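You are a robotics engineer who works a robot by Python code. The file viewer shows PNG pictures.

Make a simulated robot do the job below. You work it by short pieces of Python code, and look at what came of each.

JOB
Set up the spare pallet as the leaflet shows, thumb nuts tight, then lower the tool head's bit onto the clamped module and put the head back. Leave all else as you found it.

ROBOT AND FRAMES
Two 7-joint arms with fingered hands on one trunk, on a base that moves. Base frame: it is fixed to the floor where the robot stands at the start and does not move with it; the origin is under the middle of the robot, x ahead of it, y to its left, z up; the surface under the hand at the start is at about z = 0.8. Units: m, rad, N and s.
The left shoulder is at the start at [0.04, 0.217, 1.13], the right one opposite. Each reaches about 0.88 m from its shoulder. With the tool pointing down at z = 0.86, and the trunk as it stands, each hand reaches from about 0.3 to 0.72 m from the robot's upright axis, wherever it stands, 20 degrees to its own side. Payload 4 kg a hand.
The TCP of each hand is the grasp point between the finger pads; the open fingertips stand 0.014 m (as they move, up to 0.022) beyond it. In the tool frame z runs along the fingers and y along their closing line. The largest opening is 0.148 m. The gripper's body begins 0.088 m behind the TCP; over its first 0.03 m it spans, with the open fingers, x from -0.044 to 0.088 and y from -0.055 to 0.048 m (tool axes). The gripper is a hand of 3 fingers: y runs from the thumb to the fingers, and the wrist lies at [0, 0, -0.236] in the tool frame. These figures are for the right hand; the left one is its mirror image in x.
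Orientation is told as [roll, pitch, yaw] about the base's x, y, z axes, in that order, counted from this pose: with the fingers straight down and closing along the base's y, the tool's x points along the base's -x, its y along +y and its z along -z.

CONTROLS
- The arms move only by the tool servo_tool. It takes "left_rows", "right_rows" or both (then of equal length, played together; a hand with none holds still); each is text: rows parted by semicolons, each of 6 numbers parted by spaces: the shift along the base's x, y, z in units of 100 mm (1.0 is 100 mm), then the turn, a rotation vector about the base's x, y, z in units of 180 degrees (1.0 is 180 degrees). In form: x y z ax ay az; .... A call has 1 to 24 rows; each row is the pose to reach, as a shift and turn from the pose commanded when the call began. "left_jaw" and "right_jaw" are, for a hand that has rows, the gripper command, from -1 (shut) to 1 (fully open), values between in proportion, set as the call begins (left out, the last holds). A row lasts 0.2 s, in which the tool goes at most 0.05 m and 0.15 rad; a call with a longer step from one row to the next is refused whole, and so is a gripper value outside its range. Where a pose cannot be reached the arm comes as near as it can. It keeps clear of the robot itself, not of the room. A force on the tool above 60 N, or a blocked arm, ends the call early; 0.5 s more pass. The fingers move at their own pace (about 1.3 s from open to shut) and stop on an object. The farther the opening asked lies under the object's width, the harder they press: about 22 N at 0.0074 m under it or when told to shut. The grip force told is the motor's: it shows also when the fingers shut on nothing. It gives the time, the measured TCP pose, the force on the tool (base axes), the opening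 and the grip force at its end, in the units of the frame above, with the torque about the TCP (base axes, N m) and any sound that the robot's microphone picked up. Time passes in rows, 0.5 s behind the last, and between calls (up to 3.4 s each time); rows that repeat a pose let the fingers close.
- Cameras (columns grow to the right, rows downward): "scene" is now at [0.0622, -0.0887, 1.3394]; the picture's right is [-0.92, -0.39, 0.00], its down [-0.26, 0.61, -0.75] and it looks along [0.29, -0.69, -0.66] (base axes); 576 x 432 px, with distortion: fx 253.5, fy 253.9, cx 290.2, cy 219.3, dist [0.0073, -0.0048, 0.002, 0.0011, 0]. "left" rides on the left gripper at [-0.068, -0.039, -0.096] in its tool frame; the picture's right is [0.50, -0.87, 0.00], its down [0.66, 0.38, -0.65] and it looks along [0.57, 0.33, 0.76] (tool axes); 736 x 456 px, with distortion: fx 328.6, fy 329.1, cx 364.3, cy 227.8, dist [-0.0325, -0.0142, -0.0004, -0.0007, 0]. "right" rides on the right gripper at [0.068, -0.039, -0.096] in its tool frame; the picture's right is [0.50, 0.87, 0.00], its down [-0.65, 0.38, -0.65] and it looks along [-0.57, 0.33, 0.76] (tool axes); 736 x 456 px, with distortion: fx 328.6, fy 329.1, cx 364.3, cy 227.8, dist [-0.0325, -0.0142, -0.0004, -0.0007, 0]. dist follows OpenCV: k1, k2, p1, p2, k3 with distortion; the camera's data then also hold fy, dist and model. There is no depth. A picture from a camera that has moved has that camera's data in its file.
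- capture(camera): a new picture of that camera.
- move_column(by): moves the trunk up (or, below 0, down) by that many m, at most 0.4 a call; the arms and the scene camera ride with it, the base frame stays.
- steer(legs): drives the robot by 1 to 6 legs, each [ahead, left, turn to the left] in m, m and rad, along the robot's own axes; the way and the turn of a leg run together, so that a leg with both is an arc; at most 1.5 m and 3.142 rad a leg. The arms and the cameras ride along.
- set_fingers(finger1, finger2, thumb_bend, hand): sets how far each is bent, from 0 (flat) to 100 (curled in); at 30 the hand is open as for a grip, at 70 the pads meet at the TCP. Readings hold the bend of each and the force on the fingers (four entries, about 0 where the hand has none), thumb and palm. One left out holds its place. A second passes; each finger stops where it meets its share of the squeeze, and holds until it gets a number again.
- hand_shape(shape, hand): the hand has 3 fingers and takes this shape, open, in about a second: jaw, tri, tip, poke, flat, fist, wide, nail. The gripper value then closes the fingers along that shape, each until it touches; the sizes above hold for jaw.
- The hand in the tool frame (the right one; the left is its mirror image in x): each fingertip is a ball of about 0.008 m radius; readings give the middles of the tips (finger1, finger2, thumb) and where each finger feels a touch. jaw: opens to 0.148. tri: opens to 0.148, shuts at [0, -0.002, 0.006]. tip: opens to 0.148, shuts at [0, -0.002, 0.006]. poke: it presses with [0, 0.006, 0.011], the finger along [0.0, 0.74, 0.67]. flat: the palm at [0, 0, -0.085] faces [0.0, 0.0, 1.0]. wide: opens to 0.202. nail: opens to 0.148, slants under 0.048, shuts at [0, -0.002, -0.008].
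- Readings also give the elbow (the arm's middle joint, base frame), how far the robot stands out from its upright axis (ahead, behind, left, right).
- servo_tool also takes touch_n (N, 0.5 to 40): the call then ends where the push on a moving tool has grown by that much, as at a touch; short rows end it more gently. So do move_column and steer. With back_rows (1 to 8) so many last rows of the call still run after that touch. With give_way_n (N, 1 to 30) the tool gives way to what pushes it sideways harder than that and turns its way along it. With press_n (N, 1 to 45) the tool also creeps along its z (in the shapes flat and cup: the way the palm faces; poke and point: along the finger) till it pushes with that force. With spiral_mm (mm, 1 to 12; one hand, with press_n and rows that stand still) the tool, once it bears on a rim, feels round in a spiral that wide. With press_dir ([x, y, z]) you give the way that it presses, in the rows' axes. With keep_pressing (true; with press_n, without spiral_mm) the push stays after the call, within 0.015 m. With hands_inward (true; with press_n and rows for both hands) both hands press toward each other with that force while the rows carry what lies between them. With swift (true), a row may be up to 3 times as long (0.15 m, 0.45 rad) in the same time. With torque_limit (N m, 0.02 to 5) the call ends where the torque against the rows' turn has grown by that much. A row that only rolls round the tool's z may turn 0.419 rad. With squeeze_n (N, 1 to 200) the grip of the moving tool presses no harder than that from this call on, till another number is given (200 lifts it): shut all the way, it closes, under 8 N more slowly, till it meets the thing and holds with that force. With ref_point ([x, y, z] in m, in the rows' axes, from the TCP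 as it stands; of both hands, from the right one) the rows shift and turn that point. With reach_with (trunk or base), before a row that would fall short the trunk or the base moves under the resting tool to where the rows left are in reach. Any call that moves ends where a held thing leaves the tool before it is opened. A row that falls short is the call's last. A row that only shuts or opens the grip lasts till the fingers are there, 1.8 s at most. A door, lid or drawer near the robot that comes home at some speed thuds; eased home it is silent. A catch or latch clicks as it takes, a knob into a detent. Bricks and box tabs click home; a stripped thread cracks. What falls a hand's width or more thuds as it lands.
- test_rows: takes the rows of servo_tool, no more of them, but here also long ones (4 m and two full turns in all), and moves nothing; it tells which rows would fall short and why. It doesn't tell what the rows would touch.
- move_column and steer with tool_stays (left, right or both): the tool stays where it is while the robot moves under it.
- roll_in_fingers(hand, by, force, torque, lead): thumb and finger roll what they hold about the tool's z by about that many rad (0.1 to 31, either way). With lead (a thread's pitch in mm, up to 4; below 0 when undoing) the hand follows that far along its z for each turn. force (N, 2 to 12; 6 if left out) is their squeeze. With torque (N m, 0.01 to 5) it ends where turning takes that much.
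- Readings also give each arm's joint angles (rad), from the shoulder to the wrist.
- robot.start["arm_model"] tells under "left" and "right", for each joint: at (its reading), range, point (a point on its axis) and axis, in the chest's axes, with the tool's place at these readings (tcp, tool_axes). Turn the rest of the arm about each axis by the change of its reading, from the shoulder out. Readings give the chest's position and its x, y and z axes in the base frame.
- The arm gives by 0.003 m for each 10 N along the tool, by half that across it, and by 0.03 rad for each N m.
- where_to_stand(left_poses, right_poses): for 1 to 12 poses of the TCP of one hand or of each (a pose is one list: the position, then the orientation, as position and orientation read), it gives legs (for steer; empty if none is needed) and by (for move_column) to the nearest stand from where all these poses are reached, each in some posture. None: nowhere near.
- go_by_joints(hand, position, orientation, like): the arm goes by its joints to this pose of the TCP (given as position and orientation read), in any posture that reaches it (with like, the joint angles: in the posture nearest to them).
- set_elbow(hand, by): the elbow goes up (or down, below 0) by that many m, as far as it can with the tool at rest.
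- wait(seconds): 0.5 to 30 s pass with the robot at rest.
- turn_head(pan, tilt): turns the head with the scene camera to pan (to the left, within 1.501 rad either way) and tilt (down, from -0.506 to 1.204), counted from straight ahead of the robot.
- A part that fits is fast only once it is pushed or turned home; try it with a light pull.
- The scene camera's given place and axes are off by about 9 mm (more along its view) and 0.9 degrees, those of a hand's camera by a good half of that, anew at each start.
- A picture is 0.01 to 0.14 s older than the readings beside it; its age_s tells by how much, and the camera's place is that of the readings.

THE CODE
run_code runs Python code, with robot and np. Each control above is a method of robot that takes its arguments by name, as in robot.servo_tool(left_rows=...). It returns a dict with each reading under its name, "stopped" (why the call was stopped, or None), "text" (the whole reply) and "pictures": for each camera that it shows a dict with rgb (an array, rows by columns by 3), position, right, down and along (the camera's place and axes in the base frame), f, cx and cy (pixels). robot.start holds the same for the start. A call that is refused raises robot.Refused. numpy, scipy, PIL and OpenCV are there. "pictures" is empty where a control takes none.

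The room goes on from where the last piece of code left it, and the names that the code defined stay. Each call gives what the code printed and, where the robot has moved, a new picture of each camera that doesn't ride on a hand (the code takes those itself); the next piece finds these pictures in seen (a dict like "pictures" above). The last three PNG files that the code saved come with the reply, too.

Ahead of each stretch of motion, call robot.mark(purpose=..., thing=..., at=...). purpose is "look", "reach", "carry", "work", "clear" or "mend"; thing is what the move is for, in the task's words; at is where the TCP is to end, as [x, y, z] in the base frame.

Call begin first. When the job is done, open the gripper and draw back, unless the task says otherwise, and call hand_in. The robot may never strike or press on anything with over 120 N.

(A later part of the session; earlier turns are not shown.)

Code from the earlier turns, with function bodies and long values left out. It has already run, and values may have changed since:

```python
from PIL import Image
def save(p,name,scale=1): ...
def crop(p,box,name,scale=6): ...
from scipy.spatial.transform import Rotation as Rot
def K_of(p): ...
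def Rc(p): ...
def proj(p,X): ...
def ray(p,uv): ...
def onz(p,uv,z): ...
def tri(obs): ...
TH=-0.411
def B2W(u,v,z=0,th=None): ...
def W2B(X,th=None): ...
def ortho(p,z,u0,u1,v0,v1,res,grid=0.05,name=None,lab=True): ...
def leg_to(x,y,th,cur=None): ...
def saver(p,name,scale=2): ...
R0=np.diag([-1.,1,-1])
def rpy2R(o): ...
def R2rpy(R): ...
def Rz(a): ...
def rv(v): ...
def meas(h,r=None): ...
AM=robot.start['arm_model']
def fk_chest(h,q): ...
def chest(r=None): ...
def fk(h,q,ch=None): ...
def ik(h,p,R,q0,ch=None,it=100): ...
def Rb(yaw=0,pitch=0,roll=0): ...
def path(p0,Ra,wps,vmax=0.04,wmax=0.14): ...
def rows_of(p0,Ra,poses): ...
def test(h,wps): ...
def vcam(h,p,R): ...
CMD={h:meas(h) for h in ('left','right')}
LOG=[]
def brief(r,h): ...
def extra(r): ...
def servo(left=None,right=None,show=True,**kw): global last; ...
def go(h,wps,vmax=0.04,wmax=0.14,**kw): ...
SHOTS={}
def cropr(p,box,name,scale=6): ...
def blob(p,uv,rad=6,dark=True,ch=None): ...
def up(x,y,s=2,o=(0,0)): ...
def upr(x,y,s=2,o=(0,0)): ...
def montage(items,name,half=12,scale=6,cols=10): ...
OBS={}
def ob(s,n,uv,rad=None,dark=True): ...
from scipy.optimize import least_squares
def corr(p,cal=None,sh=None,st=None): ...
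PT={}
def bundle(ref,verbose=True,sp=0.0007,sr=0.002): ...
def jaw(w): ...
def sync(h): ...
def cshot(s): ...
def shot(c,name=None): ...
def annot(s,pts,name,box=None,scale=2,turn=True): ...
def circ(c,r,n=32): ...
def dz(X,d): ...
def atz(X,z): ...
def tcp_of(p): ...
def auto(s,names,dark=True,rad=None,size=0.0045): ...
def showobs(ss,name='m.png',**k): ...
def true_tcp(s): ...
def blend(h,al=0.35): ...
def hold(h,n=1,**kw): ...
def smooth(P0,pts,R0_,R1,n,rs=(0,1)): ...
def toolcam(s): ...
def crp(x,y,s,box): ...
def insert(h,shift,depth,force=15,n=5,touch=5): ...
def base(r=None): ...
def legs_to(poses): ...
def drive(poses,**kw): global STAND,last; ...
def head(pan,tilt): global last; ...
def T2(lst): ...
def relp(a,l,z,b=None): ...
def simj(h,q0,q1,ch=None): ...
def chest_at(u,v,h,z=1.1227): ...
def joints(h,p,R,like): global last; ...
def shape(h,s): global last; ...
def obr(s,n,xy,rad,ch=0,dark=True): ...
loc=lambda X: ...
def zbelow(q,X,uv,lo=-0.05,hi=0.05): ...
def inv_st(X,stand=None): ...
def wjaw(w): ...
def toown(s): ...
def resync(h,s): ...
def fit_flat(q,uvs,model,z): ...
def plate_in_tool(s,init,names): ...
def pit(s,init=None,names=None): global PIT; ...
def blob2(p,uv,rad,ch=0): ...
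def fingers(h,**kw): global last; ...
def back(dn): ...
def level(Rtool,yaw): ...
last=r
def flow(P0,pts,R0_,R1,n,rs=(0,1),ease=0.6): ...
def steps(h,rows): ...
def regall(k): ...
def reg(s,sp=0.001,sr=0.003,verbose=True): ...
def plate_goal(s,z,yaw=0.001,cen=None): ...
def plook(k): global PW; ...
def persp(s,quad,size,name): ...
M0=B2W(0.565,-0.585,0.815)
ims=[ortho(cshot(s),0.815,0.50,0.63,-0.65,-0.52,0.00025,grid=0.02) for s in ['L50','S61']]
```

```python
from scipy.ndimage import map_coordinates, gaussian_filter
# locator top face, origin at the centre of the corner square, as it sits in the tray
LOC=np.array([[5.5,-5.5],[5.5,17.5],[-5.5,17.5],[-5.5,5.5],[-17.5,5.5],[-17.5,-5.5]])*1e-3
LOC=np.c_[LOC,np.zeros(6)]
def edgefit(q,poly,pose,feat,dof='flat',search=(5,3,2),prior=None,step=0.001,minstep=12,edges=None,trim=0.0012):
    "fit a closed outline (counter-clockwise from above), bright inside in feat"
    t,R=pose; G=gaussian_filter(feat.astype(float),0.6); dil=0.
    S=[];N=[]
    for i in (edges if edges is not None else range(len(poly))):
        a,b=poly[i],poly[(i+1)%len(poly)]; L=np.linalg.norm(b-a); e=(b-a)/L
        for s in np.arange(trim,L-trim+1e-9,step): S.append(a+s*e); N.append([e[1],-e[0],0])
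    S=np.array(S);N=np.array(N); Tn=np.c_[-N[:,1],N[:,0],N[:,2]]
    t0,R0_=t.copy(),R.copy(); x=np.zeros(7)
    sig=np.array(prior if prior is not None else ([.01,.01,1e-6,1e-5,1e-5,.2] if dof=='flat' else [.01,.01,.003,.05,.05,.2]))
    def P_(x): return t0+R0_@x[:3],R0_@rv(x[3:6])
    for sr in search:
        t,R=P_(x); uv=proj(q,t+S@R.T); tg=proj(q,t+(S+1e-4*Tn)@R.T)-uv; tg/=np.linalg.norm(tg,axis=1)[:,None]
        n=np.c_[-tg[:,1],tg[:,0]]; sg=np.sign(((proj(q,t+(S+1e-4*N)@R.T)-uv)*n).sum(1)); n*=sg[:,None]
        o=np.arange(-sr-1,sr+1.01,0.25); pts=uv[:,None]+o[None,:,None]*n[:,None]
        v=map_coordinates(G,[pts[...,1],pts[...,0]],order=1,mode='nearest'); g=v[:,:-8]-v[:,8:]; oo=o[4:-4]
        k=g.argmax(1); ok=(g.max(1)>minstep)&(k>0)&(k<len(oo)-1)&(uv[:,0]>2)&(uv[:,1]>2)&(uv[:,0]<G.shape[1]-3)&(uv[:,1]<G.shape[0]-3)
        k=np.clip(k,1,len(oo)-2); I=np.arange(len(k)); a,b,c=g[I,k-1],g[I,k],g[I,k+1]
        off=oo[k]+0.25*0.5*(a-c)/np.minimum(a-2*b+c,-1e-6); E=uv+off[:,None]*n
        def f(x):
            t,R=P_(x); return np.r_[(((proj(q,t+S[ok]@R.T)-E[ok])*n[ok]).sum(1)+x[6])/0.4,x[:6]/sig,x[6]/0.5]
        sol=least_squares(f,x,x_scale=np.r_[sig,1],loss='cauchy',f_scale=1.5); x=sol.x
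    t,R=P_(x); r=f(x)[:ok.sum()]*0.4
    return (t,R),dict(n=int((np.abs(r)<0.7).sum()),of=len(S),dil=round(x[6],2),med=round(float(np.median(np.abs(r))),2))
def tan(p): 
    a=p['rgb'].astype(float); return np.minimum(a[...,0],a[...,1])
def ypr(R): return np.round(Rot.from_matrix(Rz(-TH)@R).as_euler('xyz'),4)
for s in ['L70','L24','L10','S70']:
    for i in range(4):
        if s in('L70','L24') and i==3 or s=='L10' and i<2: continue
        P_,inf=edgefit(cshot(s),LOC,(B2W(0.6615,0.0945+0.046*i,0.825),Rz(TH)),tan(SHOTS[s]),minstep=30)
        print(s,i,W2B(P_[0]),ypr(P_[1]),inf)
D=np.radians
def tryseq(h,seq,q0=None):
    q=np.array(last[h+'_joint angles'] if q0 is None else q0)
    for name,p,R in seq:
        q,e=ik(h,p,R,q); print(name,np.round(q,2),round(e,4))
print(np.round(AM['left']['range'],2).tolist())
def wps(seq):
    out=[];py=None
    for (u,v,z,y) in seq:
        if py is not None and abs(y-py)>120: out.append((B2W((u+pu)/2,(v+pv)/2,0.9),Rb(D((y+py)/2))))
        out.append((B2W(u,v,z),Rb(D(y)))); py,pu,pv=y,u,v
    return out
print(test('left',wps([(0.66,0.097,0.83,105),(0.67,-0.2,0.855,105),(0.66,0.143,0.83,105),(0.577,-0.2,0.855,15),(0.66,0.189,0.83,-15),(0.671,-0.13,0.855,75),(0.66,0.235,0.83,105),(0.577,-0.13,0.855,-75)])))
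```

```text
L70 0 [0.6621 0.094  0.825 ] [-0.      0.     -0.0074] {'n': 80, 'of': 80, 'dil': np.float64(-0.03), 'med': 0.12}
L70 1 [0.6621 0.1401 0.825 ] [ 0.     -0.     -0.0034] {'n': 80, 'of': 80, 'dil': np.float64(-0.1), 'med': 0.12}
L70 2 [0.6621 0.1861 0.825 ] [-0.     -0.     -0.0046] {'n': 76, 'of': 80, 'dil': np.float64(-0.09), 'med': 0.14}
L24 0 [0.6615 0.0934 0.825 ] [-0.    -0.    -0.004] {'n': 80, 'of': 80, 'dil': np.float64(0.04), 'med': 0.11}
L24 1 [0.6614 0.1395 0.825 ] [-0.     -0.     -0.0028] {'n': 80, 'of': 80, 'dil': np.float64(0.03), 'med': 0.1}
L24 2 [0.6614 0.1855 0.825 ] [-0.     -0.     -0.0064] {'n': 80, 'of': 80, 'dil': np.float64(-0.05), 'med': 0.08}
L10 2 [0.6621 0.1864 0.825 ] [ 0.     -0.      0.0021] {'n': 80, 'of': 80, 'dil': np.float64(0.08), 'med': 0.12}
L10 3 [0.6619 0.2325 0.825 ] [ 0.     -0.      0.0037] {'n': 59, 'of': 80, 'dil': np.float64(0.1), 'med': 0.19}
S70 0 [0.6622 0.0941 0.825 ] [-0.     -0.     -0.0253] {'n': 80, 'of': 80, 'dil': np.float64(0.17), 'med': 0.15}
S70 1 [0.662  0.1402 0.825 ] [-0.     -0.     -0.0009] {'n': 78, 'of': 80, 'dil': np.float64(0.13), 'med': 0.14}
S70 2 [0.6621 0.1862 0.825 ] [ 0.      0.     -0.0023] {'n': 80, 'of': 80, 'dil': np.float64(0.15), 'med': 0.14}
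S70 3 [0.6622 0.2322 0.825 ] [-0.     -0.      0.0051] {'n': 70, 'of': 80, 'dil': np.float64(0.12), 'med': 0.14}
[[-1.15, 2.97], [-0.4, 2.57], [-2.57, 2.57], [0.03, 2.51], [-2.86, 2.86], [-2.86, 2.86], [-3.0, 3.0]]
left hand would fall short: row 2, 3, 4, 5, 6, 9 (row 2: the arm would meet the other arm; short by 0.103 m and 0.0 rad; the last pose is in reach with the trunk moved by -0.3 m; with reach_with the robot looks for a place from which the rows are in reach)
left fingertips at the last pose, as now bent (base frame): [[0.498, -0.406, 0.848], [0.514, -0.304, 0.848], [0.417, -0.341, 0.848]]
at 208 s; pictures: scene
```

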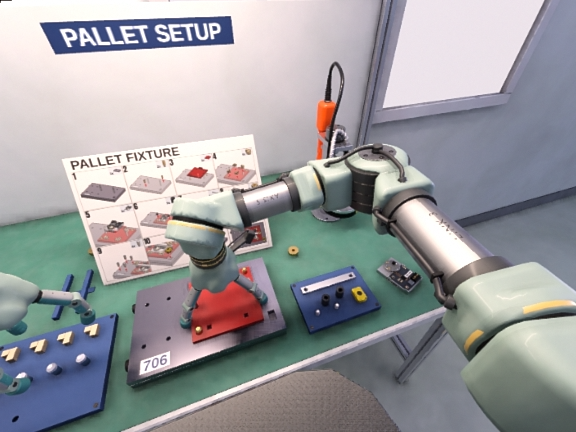

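```python
for i in range(4): PT['K%d'%i]=B2W(0.6621,0.0941+0.046*i,0.825)
GC=np.array([-0.0021,0.0021,0])   # grip centre in the locator's frame
RK=Rz(TH-0.003)
g0=PT['K0']+RK@GC
robot.mark(purpose='reach',thing='corner locator',at=list(map(float,atz(g0,0.8285))))
sync('right'); c,Rc_=CMD['right']
rowsR=path(c,Rc_,[(dz(c,0.012),Rc_),(dz(c,0.035),Rc_)],vmax=0.025)
rowsR+=flow(rowsR[-1][0],[B2W(0.640,-0.175,0.915),B2W(0.61,-0.28,0.93),B2W(0.58,-0.43,0.915)],Rc_,Rb(D(90)),10,ease=0.4)
resync('left','L70'); cl,Rl=CMD['left']
rowsL=[(cl,Rl)]*3+flow(cl,[atz(g0,0.88)+B2W(-0.008,0.003),atz(g0,0.846)],Rl,Rb(D(105)-0.003),9,rs=(0,0.85))
print(steps('right',rowsR),steps('left',rowsL))
r=servo(left=rowsL,right=rowsR,left_jaw=jaw(0.028),right_jaw=wjaw(0.15))
for cam,n in (('right','R71'),('left','L71'),('scene','S71')): shot(cam,n)
saver(SHOTS['L71'],'a.png',1.6); saver(SHOTS['R71'],'b.png',1.6)
```

```text
(np.float64(0.039319954341073556), np.float64(0.019102423463143222)) (np.float64(0.0140052284457339), np.float64(0.09236183483042923))
left B=[0.6586 0.0958 0.8466] rpy=[0.001 0.    1.831] F=[-0.1  0.5  0.6] M=[ 0.01 -0.01  0.03] w=0.0268 g=0.1 ff=[0.0, 0.0, 0.0, 0.1, 0.0, 0.0] q=[ 1.56  0.84 -1.7   1.82 -2.14  1.72  0.7 ]
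right B=[ 0.5784 -0.4284  0.9122] rpy=[-0.004 -0.007  1.568] F=[-0.5  0.6 -0.3] M=[0.01 0.   0.01] w=0.1482 g=0.0 ff=[0.1, 0.0, 0.0, 0.0, 0.0, 0.0] q=[ 1.7   1.01 -1.67  2.17 -2.1   1.86  0.57]
  t=212.0 stopped=None left joints allow a turn about the tool's z of: [3.84, -2.793] | right joints allow a turn about the tool's z of: [2.967, -3.665]
at 212 s; pictures: scene, a.png, b.png
```

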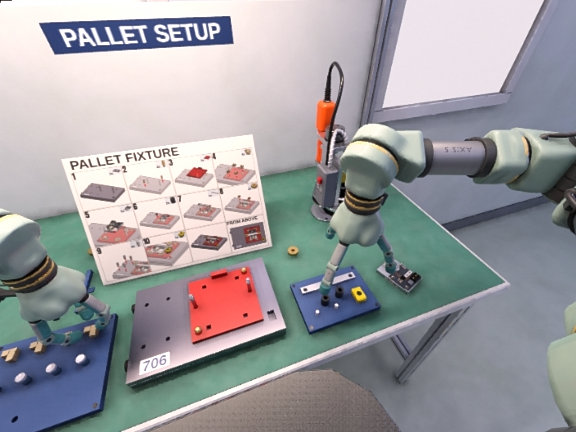

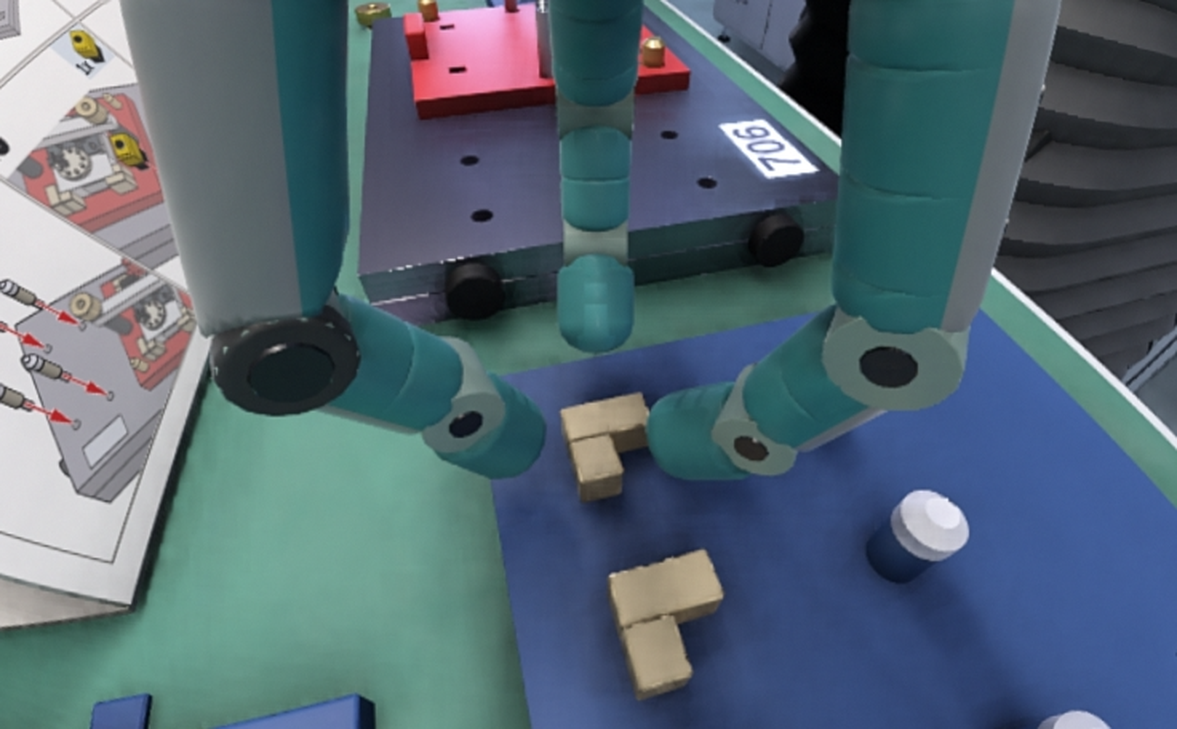

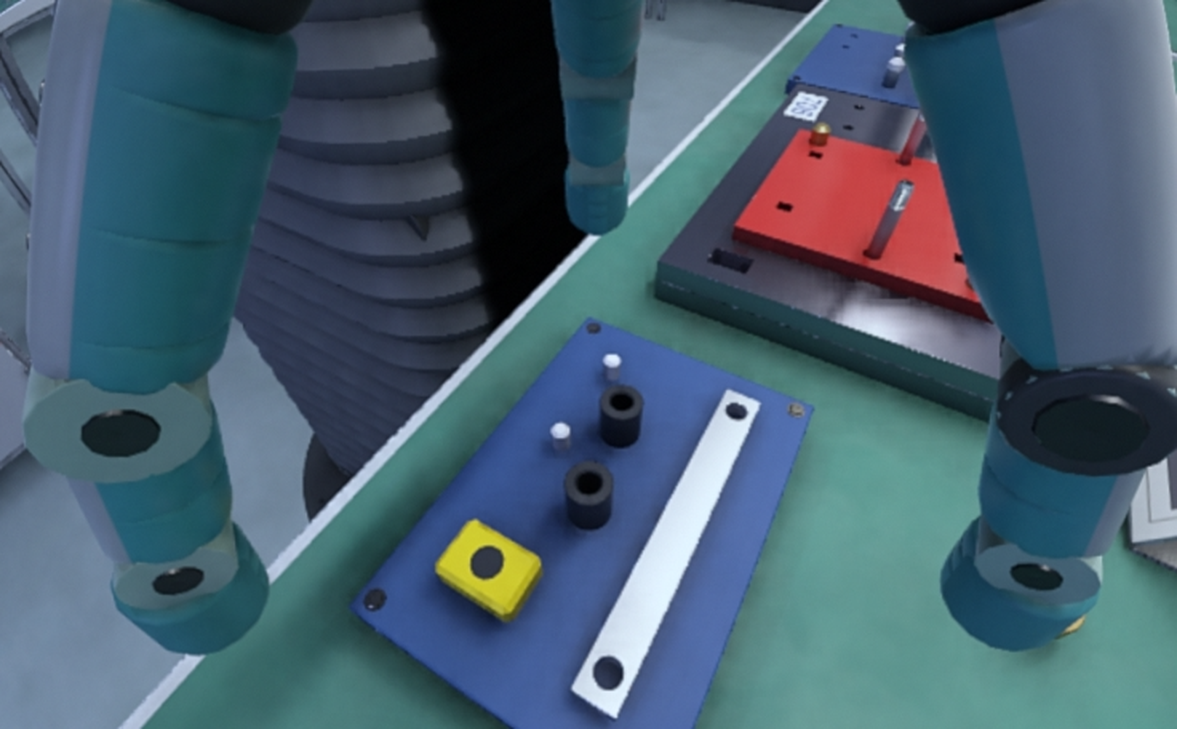

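```python
for i in range(4):
    for k in (0,1,5): PT['K%d_%d'%(i,k)]=PT['K%d'%i]+RK@LOC[k]
def regloc(s,idx,marks=()):
    for i in idx:
        q=cshot(s); P_,inf=edgefit(q,LOC,(PT['K%d'%i],RK),tan(SHOTS[s]),minstep=20,search=(6,3,2))
        print(' K',i,W2B(P_[0]-PT['K%d'%i]),ypr(P_[1])[2],inf)
        for k in (0,1,5): OBS[(s,'K%d_%d'%(i,k))]=proj(q,P_[0]+P_[1]@LOC[k])[0]
    reg(s,verbose=False)
    if marks: auto(s,marks)
    reg(s)
regloc('L71',[0,1],['A','B','C','D'])
a,Ra=toown('L71'); print(W2B(a),ypr(Ra@R0),W2B(g0))
print(last['left_fingertips'])
annot('L71',{'k%d'%i:PT['K%d'%i]+np.vstack([LOC,LOC[:1]])@RK.T for i in (0,1)},'a.png',box=(300,200,500,456),scale=4)
```

```text
K 0 [-0.0001  0.001   0.    ] -0.0002 {'n': 75, 'of': 80, 'dil': np.float64(-0.09), 'med': 0.24}
 K 1 [-0.0002  0.0011 -0.    ] -0.0069 {'n': 75, 'of': 80, 'dil': np.float64(-0.19), 'med': 0.25}
L71 shift [-0.4 -1.  -0.  -0.5  0.6 -1.7] res {'K0_0': [0.1, -0.1], 'K0_1': [0.2, -0.1], 'K0_5': [0.1, -0.1], 'K1_0': [0.1, -0.1], 'K1_1': [-0.3, -0.0], 'K1_5': [0.2, 0.3], 'A': [-0.3, 0.1], 'B': [-0.2, 0.1], 'C': [-0.0, 0.1], 'D': [0.0, -0.1]} tcp [0.6595 0.0958 0.8462]
[0.6595 0.0958 0.8462] [ 0.0013 -0.002   1.831 ] [0.66   0.0962 0.825 ]
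[[-0.0193, 0.0112, 0.0059], [0.0185, 0.011, 0.0059], [-0.0003, -0.0223, 0.0063]]
at 212 s; pictures: a.png
```

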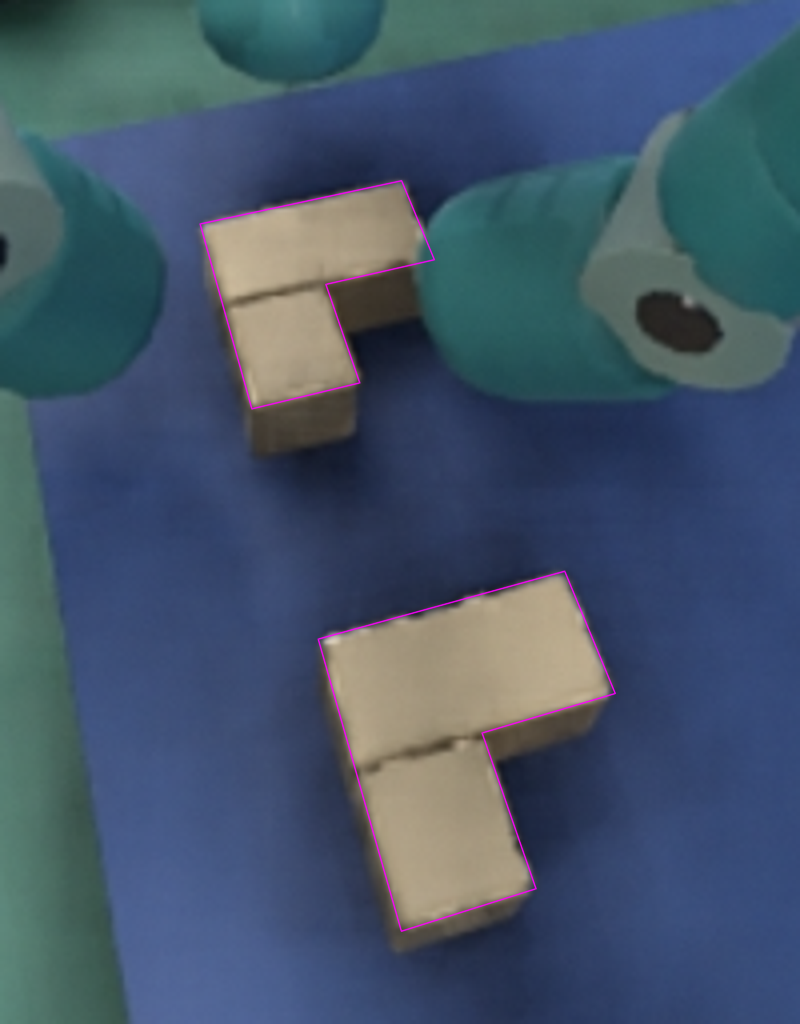

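```python
resync('left','L71'); c,Rl=CMD['left']; Rg=Rb(D(105)-0.003)
pg=atz(g0,0.8280)
r=servo(left=[(dz(pg,0.009),Rg),(dz(pg,0.002),Rg),(pg,Rg)])
r=hold('left',1,left_jaw=-1,squeeze_n=18)
print(r['left_fingertips'],r.get('left_touch'))
shot('left','L72'); cropr(SHOTS['L72'],(270,170,470,350),'a.png',5)
```

```text
left B=[0.6604 0.0981 0.8296] rpy=[ 0.001 -0.001  1.831] F=[-1.  -0.2  1.7] M=[0.04 0.02 0.01] w=0.0270 g=0.0 ff=[2.0, 0.0, 0.0, 0.0, 0.5, 0.1] q=[ 1.53  0.84 -1.71  1.8  -2.15  1.69  0.71]
  t=213.1 stopped=None left joints allow a turn about the tool's z of: [3.84, -2.793]
left B=[0.6608 0.098  0.8306] rpy=[-0.001  0.     1.831] F=[ 0.3 -0.5  4.9] M=[0.   0.   0.03] w=0.0056 g=12.6 ff=[3.8, 3.2, 0.1, 0.0, 3.5, 0.0] q=[ 1.53  0.84 -1.71  1.8  -2.15  1.69  0.71]
  t=214.0 stopped=None left joints allow a turn about the tool's z of: [3.84, -2.793]
[[-0.0134, 0.0073, 0.0065], [0.013, 0.0083, 0.0073], [0.0003, -0.014, 0.0075]] [[-0.0109, 0.0052, 0.0109], [0.0096, 0.0066, 0.0098], [-0.0026, -0.0089, 0.0088]]
at 214 s; pictures: scene, a.png
```

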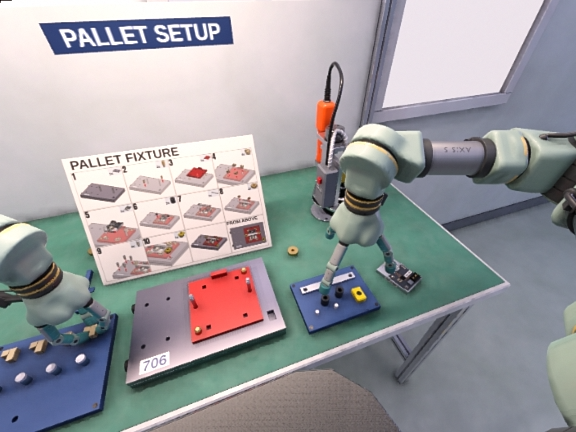

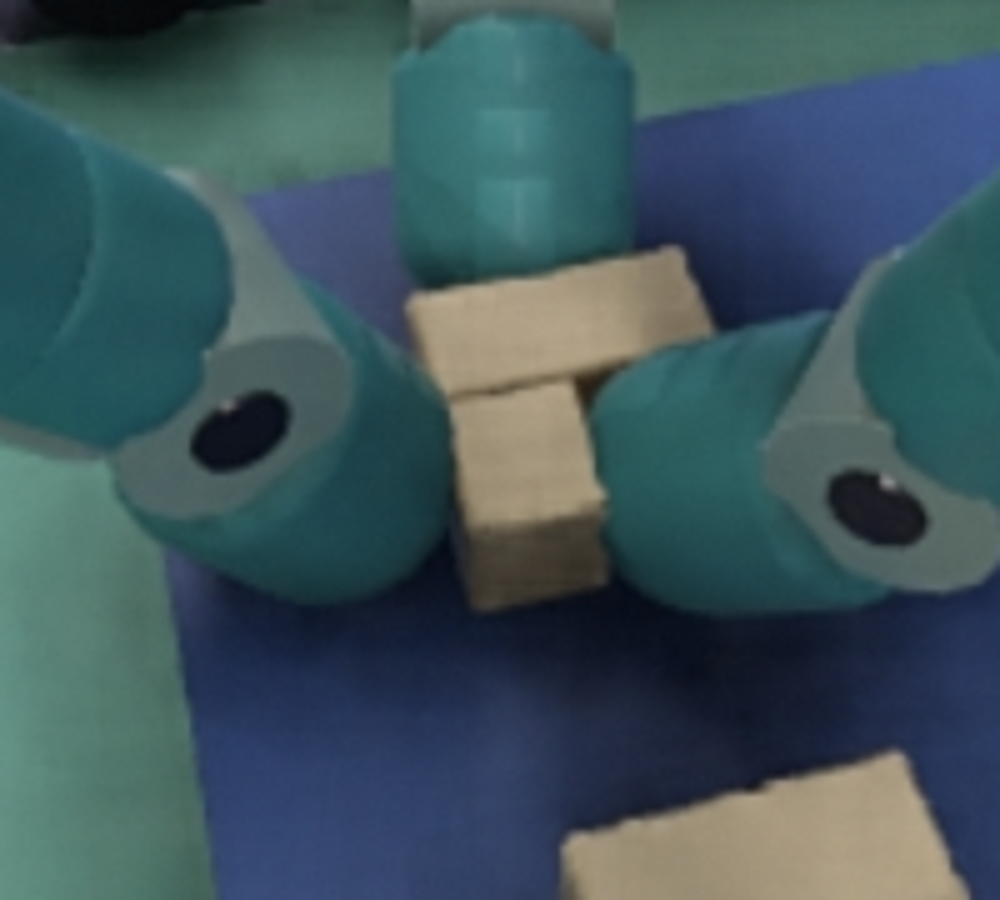

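```python
c,Rl=CMD['left']
r=servo(left=[(dz(c,0.0015),Rl)])
print(r['left_fingertips'],r.get('left_touch'))
shot('left','L73'); cropr(SHOTS['L73'],(270,170,470,350),'a.png',5)
for x in LOG:
    if x['left_grip_force']>5 and x['clock']<120: print(x['clock'],x['left_grip_force'],x['left_finger forces'],x['left_gripper_width'],x['left_fingertips'],np.round(x['left_position'],4))
```

```text
left B=[0.6607 0.0971 0.8306] rpy=[0.001 0.    1.831] F=[ 0.1 -0.6  0.1] M=[-0.01  0.02  0.03] w=0.0108 g=12.5 ff=[12.8, 11.6, 0.0, 0.0, 12.0, 0.0] q=[ 1.53  0.84 -1.71  1.8  -2.15  1.69  0.71]
  t=214.8 stopped=None left joints allow a turn about the tool's z of: [3.84, -2.793]
[[-0.01, 0.0069, 0.0066], [0.012, 0.0059, 0.0055], [0.0001, -0.0131, 0.0058]] [[-0.0075, 0.0039, 0.0061], [0.0067, 0.005, 0.0058], [-0.0013, -0.0082, 0.0061]]
27.4 8.3 [9.0, 5.9, 0.1, 0.1, 8.5, 0.0] 0.006 [[-0.0101, 0.0072, 0.0064], [0.0078, 0.0053, 0.0059], [0.0, -0.0126, 0.006]] [ 0.5737 -0.0416  0.8296]
29.0 8.6 [9.1, 5.8, 0.0, 0.0, 9.0, 0.0] 0.006 [[-0.0114, 0.0061, 0.0069], [0.0078, 0.0053, 0.0059], [0.0, -0.0126, 0.006]] [ 0.5742 -0.0436  0.8744]
33.5 8.2 [9.8, 5.5, 0.1, 0.1, 10.1, 0.1] 0.0065 [[-0.0108, 0.0062, 0.0053], [0.0078, 0.0053, 0.0059], [0.0, -0.0126, 0.006]] [ 0.5372 -0.4749  0.8903]
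34.5 8.2 [9.8, 5.6, 0.0, 0.1, 10.0, 0.0] 0.0065 [[-0.0108, 0.0062, 0.0053], [0.0078, 0.0053, 0.0059], [0.0, -0.0126, 0.006]] [ 0.5358 -0.4802  0.859 ]
35.2 9.0 [9.8, 5.6, 0.0, 0.0, 10.1, 0.0] 0.0067 [[-0.0108, 0.0062, 0.0053], [0.0078, 0.0053, 0.0059], [0.0, -0.0126, 0.006]] [ 0.5347 -0.4771  0.8568]
53.1 12.4 [11.9, 8.3, 0.1, 0.1, 15.3, 0.0] 0.0077 [[-0.0099, 0.005, 0.0063], [0.0081, 0.0042, 0.0045], [0.0, -0.0126, 0.006]] [ 0.5353 -0.4754  0.8451]
54.5 11.7 [14.6, 9.3, 0.0, 0.0, 17.6, 0.0] 0.0078 [[-0.0097, 0.0056, 0.005], [0.0081, 0.0042, 0.0045], [0.0, -0.0126, 0.006]] [ 0.5357 -0.475   0.8433]
64.0 10.0 [9.6, 9.1, 0.0, 0.0, 9.8, 0.0] 0.0059 [[-0.0102, 0.0049, 0.0057], [0.0104, 0.0064, 0.006], [0.0002, -0.0104, 0.0064]] [0.5907 0.0019 0.8314]
68.4 10.0 [9.5, 9.3, 0.1, 0.0, 10.3, 0.0] 0.0058 [[-0.0102, 0.0049, 0.0057], [0.0104, 0.0064, 0.006], [0.0002, -0.0104, 0.0064]] [ 0.4788 -0.3307  0.8707]
69.2 10.5 [9.5, 9.3, 0.0, 0.0, 10.8, 0.0] 0.0058 [[-0.0102, 0.0049, 0.0057], [0.0104, 0.0064, 0.006], [0.0002, -0.0104, 0.0064]] [ 0.4816 -0.3278  0.8586]
70.7 14.0 [14.1, 13.1, 0.1, 0.0, 15.3, 0.0] 0.0068 [[-0.0098, 0.004, 0.0063], [0.0089, 0.005, 0.0057], [0.0002, -0.0104, 0.0064]] [ 0.4816 -0.3285  0.8507]
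72.2 14.4 [15.5, 14.5, 0.1, 0.0, 16.2, 0.0] 0.0069 [[-0.0098, 0.004, 0.0063], [0.0089, 0.0058, 0.0047], [0.0002, -0.0104, 0.0064]] [ 0.4812 -0.3293  0.8428]
at 215 s; pictures: scene, a.png
```

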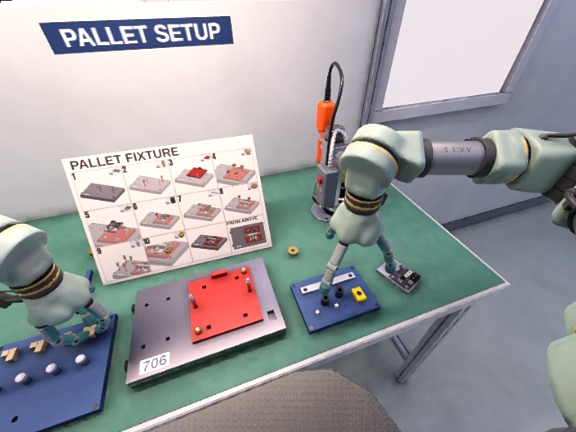

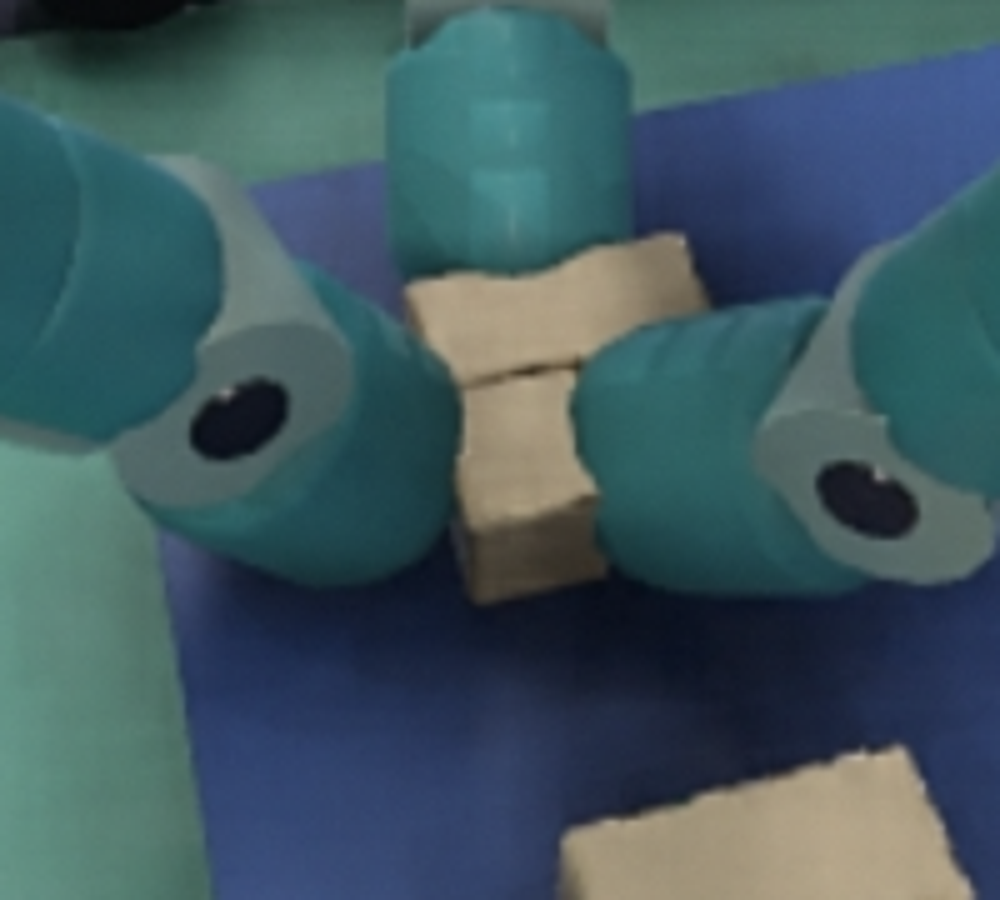

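```python
Rg=Rb(D(105)-0.001); pb=PT['Qbr']+Rz(TH)@GC
robot.mark(purpose='carry',thing='corner locator',at=list(map(float,atz(pb,0.8555))))
c,Rl=CMD['left']
r=servo(left=[(dz(c,z),Rl) for z in (0.004,0.010,0.02,0.035)])
print(r['left_fingertips'],r.get('left_touch'))
shot('left','L74'); cropr(SHOTS['L74'],(270,170,470,350),'a.png',5)
shot('scene','S74'); crop(SHOTS['S74'],(50,290,130,370),'b.png',10)
```

```text
left B=[0.6607 0.0955 0.865 ] rpy=[0.001 0.    1.831] F=[ 0.3  0.6 -0.3] M=[-0.02  0.01  0.  ] w=0.0108 g=15.5 ff=[14.8, 12.2, 0.0, 0.1, 13.1, 0.0] q=[ 1.6   0.85 -1.7   1.83 -2.12  1.76  0.69]
  t=216.3 stopped=None left joints allow a turn about the tool's z of: [3.84, -2.793]
[[-0.0112, 0.0055, 0.0061], [0.0104, 0.0068, 0.0054], [0.0001, -0.0131, 0.0058]] [[-0.009, 0.0033, 0.0058], [0.0057, 0.0051, 0.0061], [-0.001, -0.0078, 0.006]]
at 216 s; pictures: scene, a.png, b.png
```

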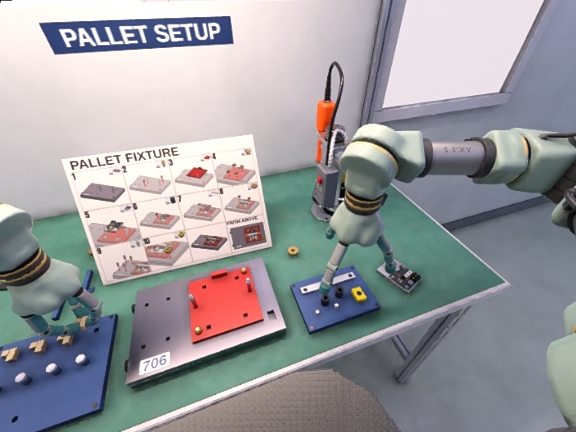

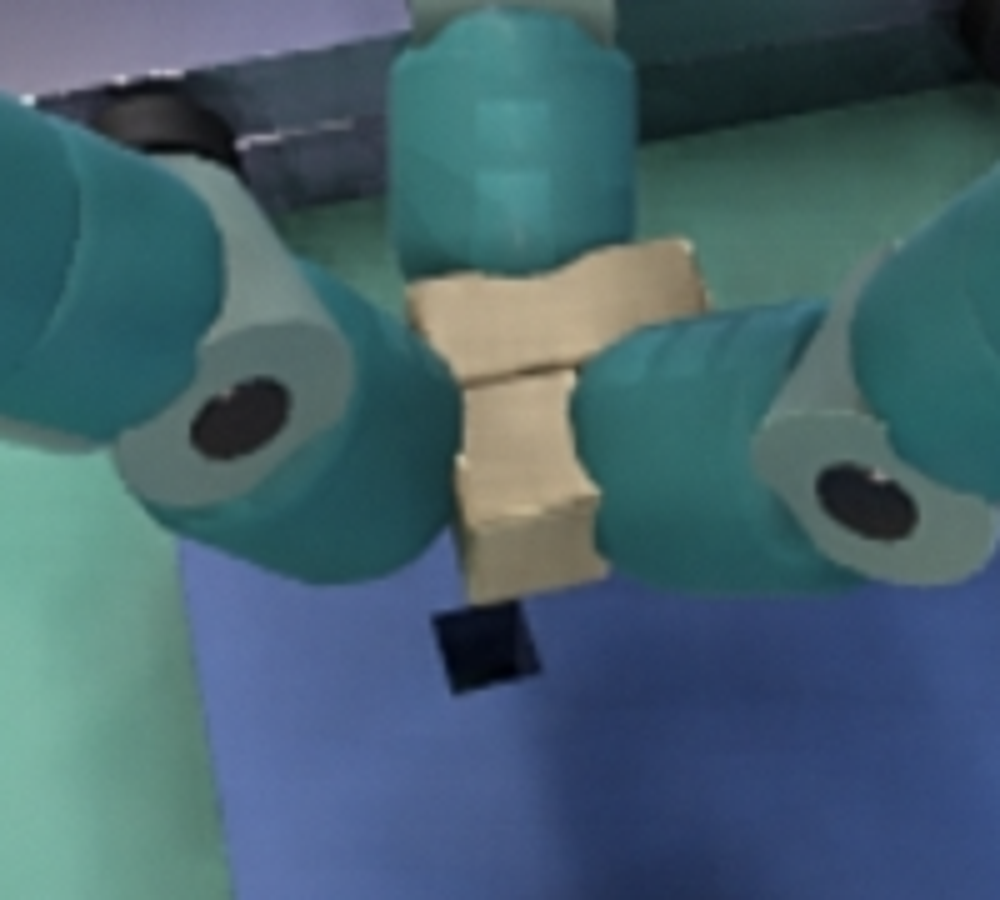

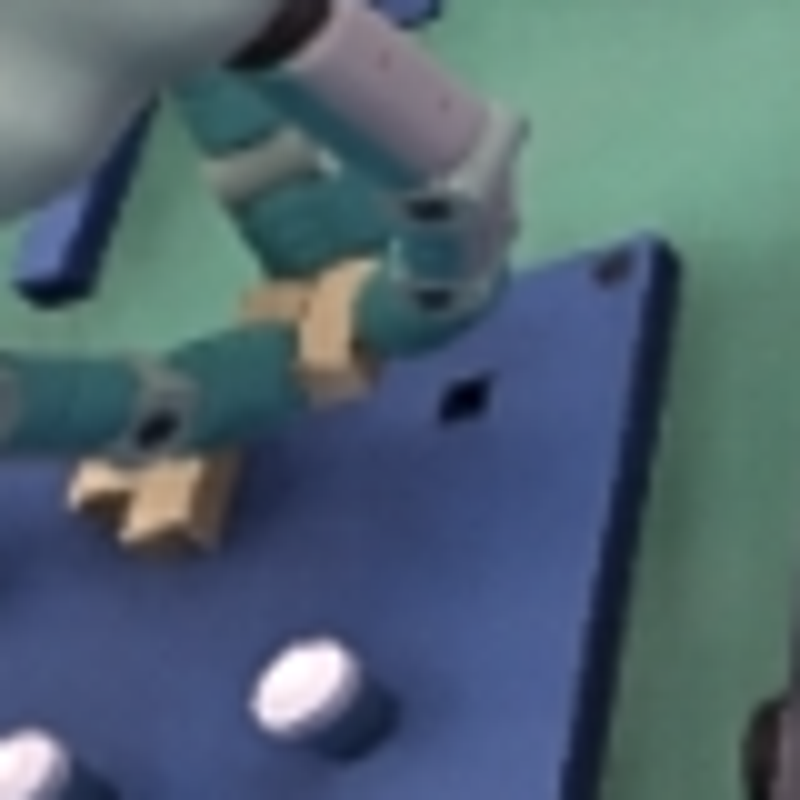

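```python
box2=(270,170,470,350)
regloc('L74',[1],['A','B','C','D'])
uv=blob(SHOTS['L74'],crp(486,648,5,box2),16); H0=onz(cshot('L74'),uv,0.813); print('tray hole',W2B(H0),W2B(H0-PT['K0']))
print([np.round(W2B(onz(cshot('L74'),crp(x,y,5,box2),0.813)),4) for x,y in ((431,615),(521,597),(542,673),(453,696))])
def locin(s,yawrel=-105,pts=None):
    "pose of the held locator in the tool frame"
    tc=toolcam(s); Rl=Rb(D(-yawrel)).T@Rz(TH); t=-Rl@GC+np.array([0,0,0.0056])
    a=SHOTS[s]['rgb'].astype(float); feat=np.clip(a[...,0]-0.55*a[...,2],0,255)
    return tc,(t,Rl),feat
tc,P0_,feat=locin('L74')
def drawloc(s,q,P_,name,box=box2,scale=5,extra_=None):
    t,R=P_; top=t+np.vstack([LOC,LOC[:1]])@R.T; bot=t+(np.vstack([LOC,LOC[:1]])-[0,0,0.012])@R.T
    SHOTS['_']=dict(q); old=globals()['cshot']
    globals()['cshot']=lambda s_:q
    try: annot('_',dict(a=top,b=bot,**(extra_ or {})),name,box=box,scale=scale)
    finally: globals()['cshot']=old; SHOTS.pop('_')
P1,inf=edgefit(tc,LOC,P0_,feat,prior=[.002,.002,.0005,.01,.01,.05],minstep=15,search=(5,3,2))
print(P0_[0],P1[0],Rot.from_matrix(P0_[1].T@P1[1]).as_rotvec(),inf)
drawloc('L74',tc,P1,'a.png')
```

```text
K 1 [0.0005 0.0014 0.    ] 0.003 {'n': 71, 'of': 80, 'dil': np.float64(-0.13), 'med': 0.26}
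L74 shift [-1.2 -1.1 -0.4  0.2 -0.7 -2.3] res {'K1_0': [0.0, 0.2], 'K1_1': [0.2, -0.1], 'K1_5': [-0.2, -0.0], 'A': [-0.2, 0.0], 'B': [-0.2, 0.1], 'C': [0.0, -0.2], 'D': [0.3, 0.0]} tcp [0.6593 0.0958 0.8647]
tray hole [0.6614 0.0945 0.813 ] [-0.0007  0.0004 -0.012 ]
[array([0.6659, 0.0897, 0.813 ]), array([0.6566, 0.0901, 0.813 ]), array([0.6569, 0.0988, 0.813 ]), array([0.6659, 0.0989, 0.813 ])]
[ 0.0026 -0.0015  0.0056] [-0.0005 -0.0035 -0.0022] [-0.0033  0.0046  0.0239] {'n': 12, 'of': 80, 'dil': np.float64(-0.05), 'med': 0.2}
at 216 s; pictures: a.png
```

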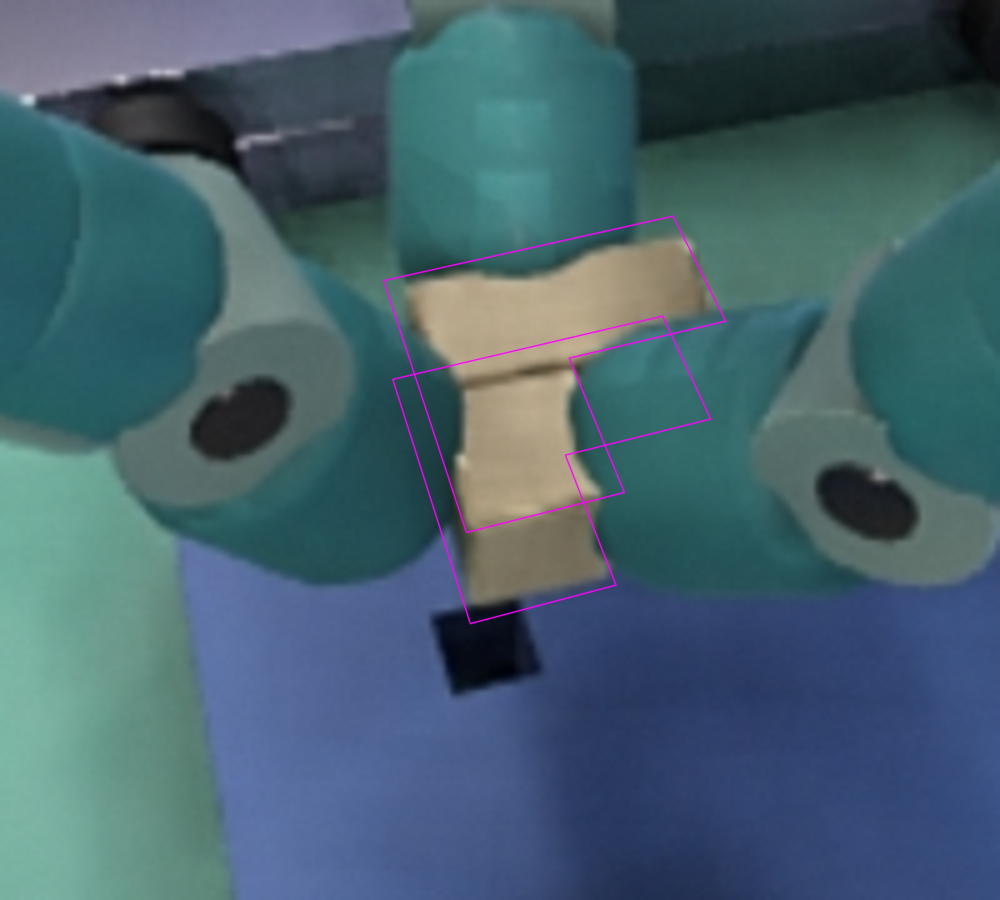

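```python
def pnp(q,P0,X,U,sig):
    t0,R0_=P0; X=np.array(X); U=np.array(U); sig=np.array(sig)
    def f(x): return np.r_[(proj(q,t0+R0_@x[:3]+X@(R0_@rv(x[3:])).T)-U).ravel()/0.5,x/sig]
    sol=least_squares(f,np.zeros(6),x_scale=sig); x=sol.x
    return (t0+R0_@x[:3],R0_@rv(x[3:])),np.round(x*1000,1),np.round(sol.fun[:-6]*0.5,1)
regloc('L73',[1],['A','B','C','D'])
a,Ra=true_tcp('L73'); Pk=(Ra.T@(PT['K0']-a),Ra.T@RK); print('from the tray',Pk[0],P0_[0])
B_=np.array([0,0,-0.012])
X=[LOC[0],LOC[5],LOC[1],LOC[2],LOC[1]+B_,LOC[2]+B_]
U=[crp(x,y,5,box2) for x,y in ((408,286),(688,238),(470,527),(601,494),(470,604),(610,578))]
P1,x,e=pnp(tc,Pk,X,U,[.002,.002,.0005,.03,.03,.05]); print(P1[0],x,e)
drawloc('L74',tc,P1,'a.png')
U=[crp(x,y,5,box2) for x,y in ((407,284),(683,234),(470,527),(599,494),(475,605),(607,576))]
P2,x,e=pnp(toolcam('L73'),Pk,X,U,[.002,.002,.0005,.03,.03,.05]); print(P2[0],x,e)
drawloc('L73',toolcam('L73'),Pk,'b.png')
```

```text
K 1 [0.0001 0.     0.    ] -0.0054 {'n': 71, 'of': 80, 'dil': np.float64(-0.13), 'med': 0.27}
L73 shift [-0.2 -0.  -0.4  4.2  0.4 -1.4] res {'K1_0': [0.2, 0.0], 'K1_1': [-0.1, -0.2], 'K1_5': [0.1, 0.2], 'A': [-0.2, 0.5], 'B': [-0.0, -1.1], 'C': [-0.1, 0.1], 'D': [0.1, 0.1]} tcp [0.6602 0.0968 0.8288]
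from the tray [ 0.0032 -0.0012  0.0038] [ 0.0026 -0.0015  0.0056]
[ 0.0035 -0.      0.0048] [ -1.   -0.7  -0.9 -11.6  35.9 -58.8] [-0.1  0.4  0.4  0.6  1.6  0.5 -2.2 -0.3  0.1 -0.6  0.3 -0.3]
[ 0.0037 -0.0001  0.0048] [ -0.9  -0.8  -1.  -22.   44.6 -49.5] [ 0.2  0.1  0.1  0.5  1.6  0.3 -2.4 -0.2  0.9 -0.2 -0.3 -0.2]
at 216 s; pictures: a.png, b.png
```

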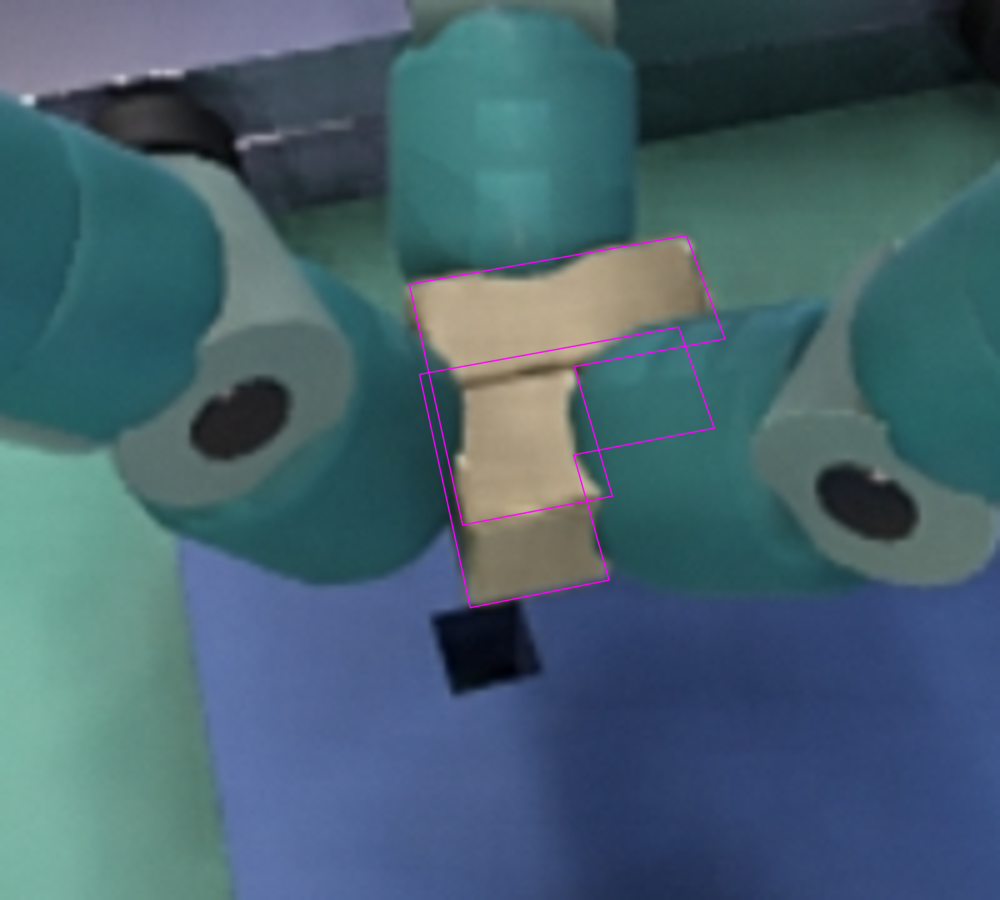

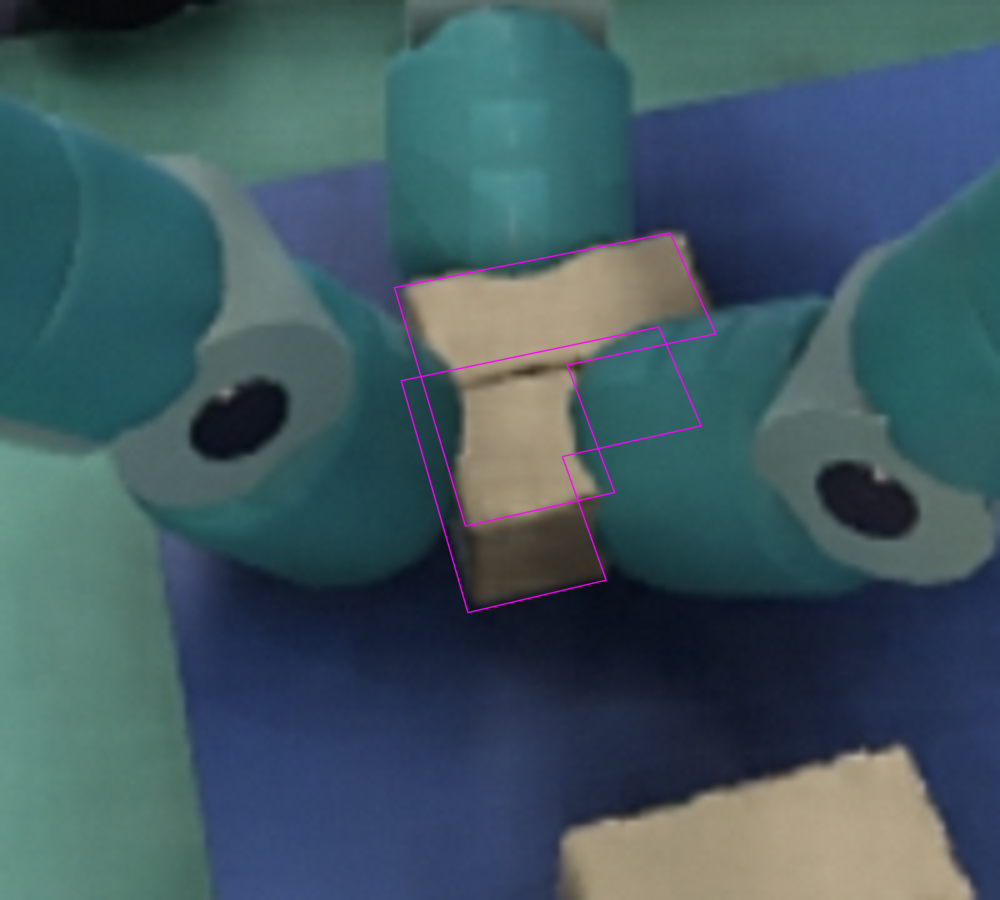

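```python
X5=[LOC[0],LOC[5],LOC[1],LOC[1]+B_,LOC[2]+B_]
U=[crp(x,y,5,box2) for x,y in ((407,286),(688,238),(469,527),(470,604),(610,578))]
LIT,x,e=pnp(tc,Pk,X5,U,[.002,.002,.0005,.02,.02,.03]); print(LIT[0],x,e)
PEG=np.array([-0.0005,0.0005,-0.020])
def loc_goal(LIT,hole,turn,zpeg,tilt=1.0):
    "tool pose that puts the peg's end over the hole"
    Rt=Rz(TH+D(turn)-0.001)@LIT[1].T
    yaw=ypr(Rt@R0)[2]; Rv=Rb(yaw); Rt=rv(tilt*Rot.from_matrix(Rt@Rv.T).as_rotvec())@Rv
    return atz(PT[hole],zpeg)-Rt@(LIT[0]+LIT[1]@PEG),Rt
ph,Rh=loc_goal(LIT,'Qbr',0,0.843,0.5); print(W2B(ph),ypr(Rh@R0))
resync('left','L74'); c,Rl=CMD['left']
rows=flow(c,[B2W(0.664,0.04,0.895),B2W(0.671,-0.12,0.903),atz(ph,0.892)+B2W(0,0.008),ph],Rl,Rh,12,ease=0.5)
print(steps('left',rows))
r=servo(left=rows)
for cam,n in (('right','R75'),('left','L75'),('scene','S75')): shot(cam,n)
saver(SHOTS['L75'],'a.png',1.6); cropr(SHOTS['R75'],(440,40,680,220),'b.png',5)
```

```text
[ 0.0031 -0.0001  0.0042] [ -1.1  -0.2  -0.4 -15.9   2.8 -38.2] [-0.3  0.6  0.5  0.4 -0.   0.5 -0.2 -0.9  0.1 -0.5]
[ 0.6721 -0.1994  0.8673] [-0.0023 -0.0096  1.8709]
(np.float64(0.034241604176526136), np.float64(0.0038173241448168625))
left B=[ 0.6745 -0.1975  0.8673] rpy=[-0.005 -0.005  1.868] F=[-0.6  0.2  0.2] M=[0.01 0.04 0.  ] w=0.0111 g=18.2 ff=[18.3, 15.0, 0.0, 0.0, 16.0, 0.0] q=[ 1.56  0.11 -1.64  1.47 -2.15  1.82  1.07]
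  t=220.0 stopped=None left joints allow a turn about the tool's z of: [4.189, -2.269]
at 220 s; pictures: scene, a.png, b.png
```

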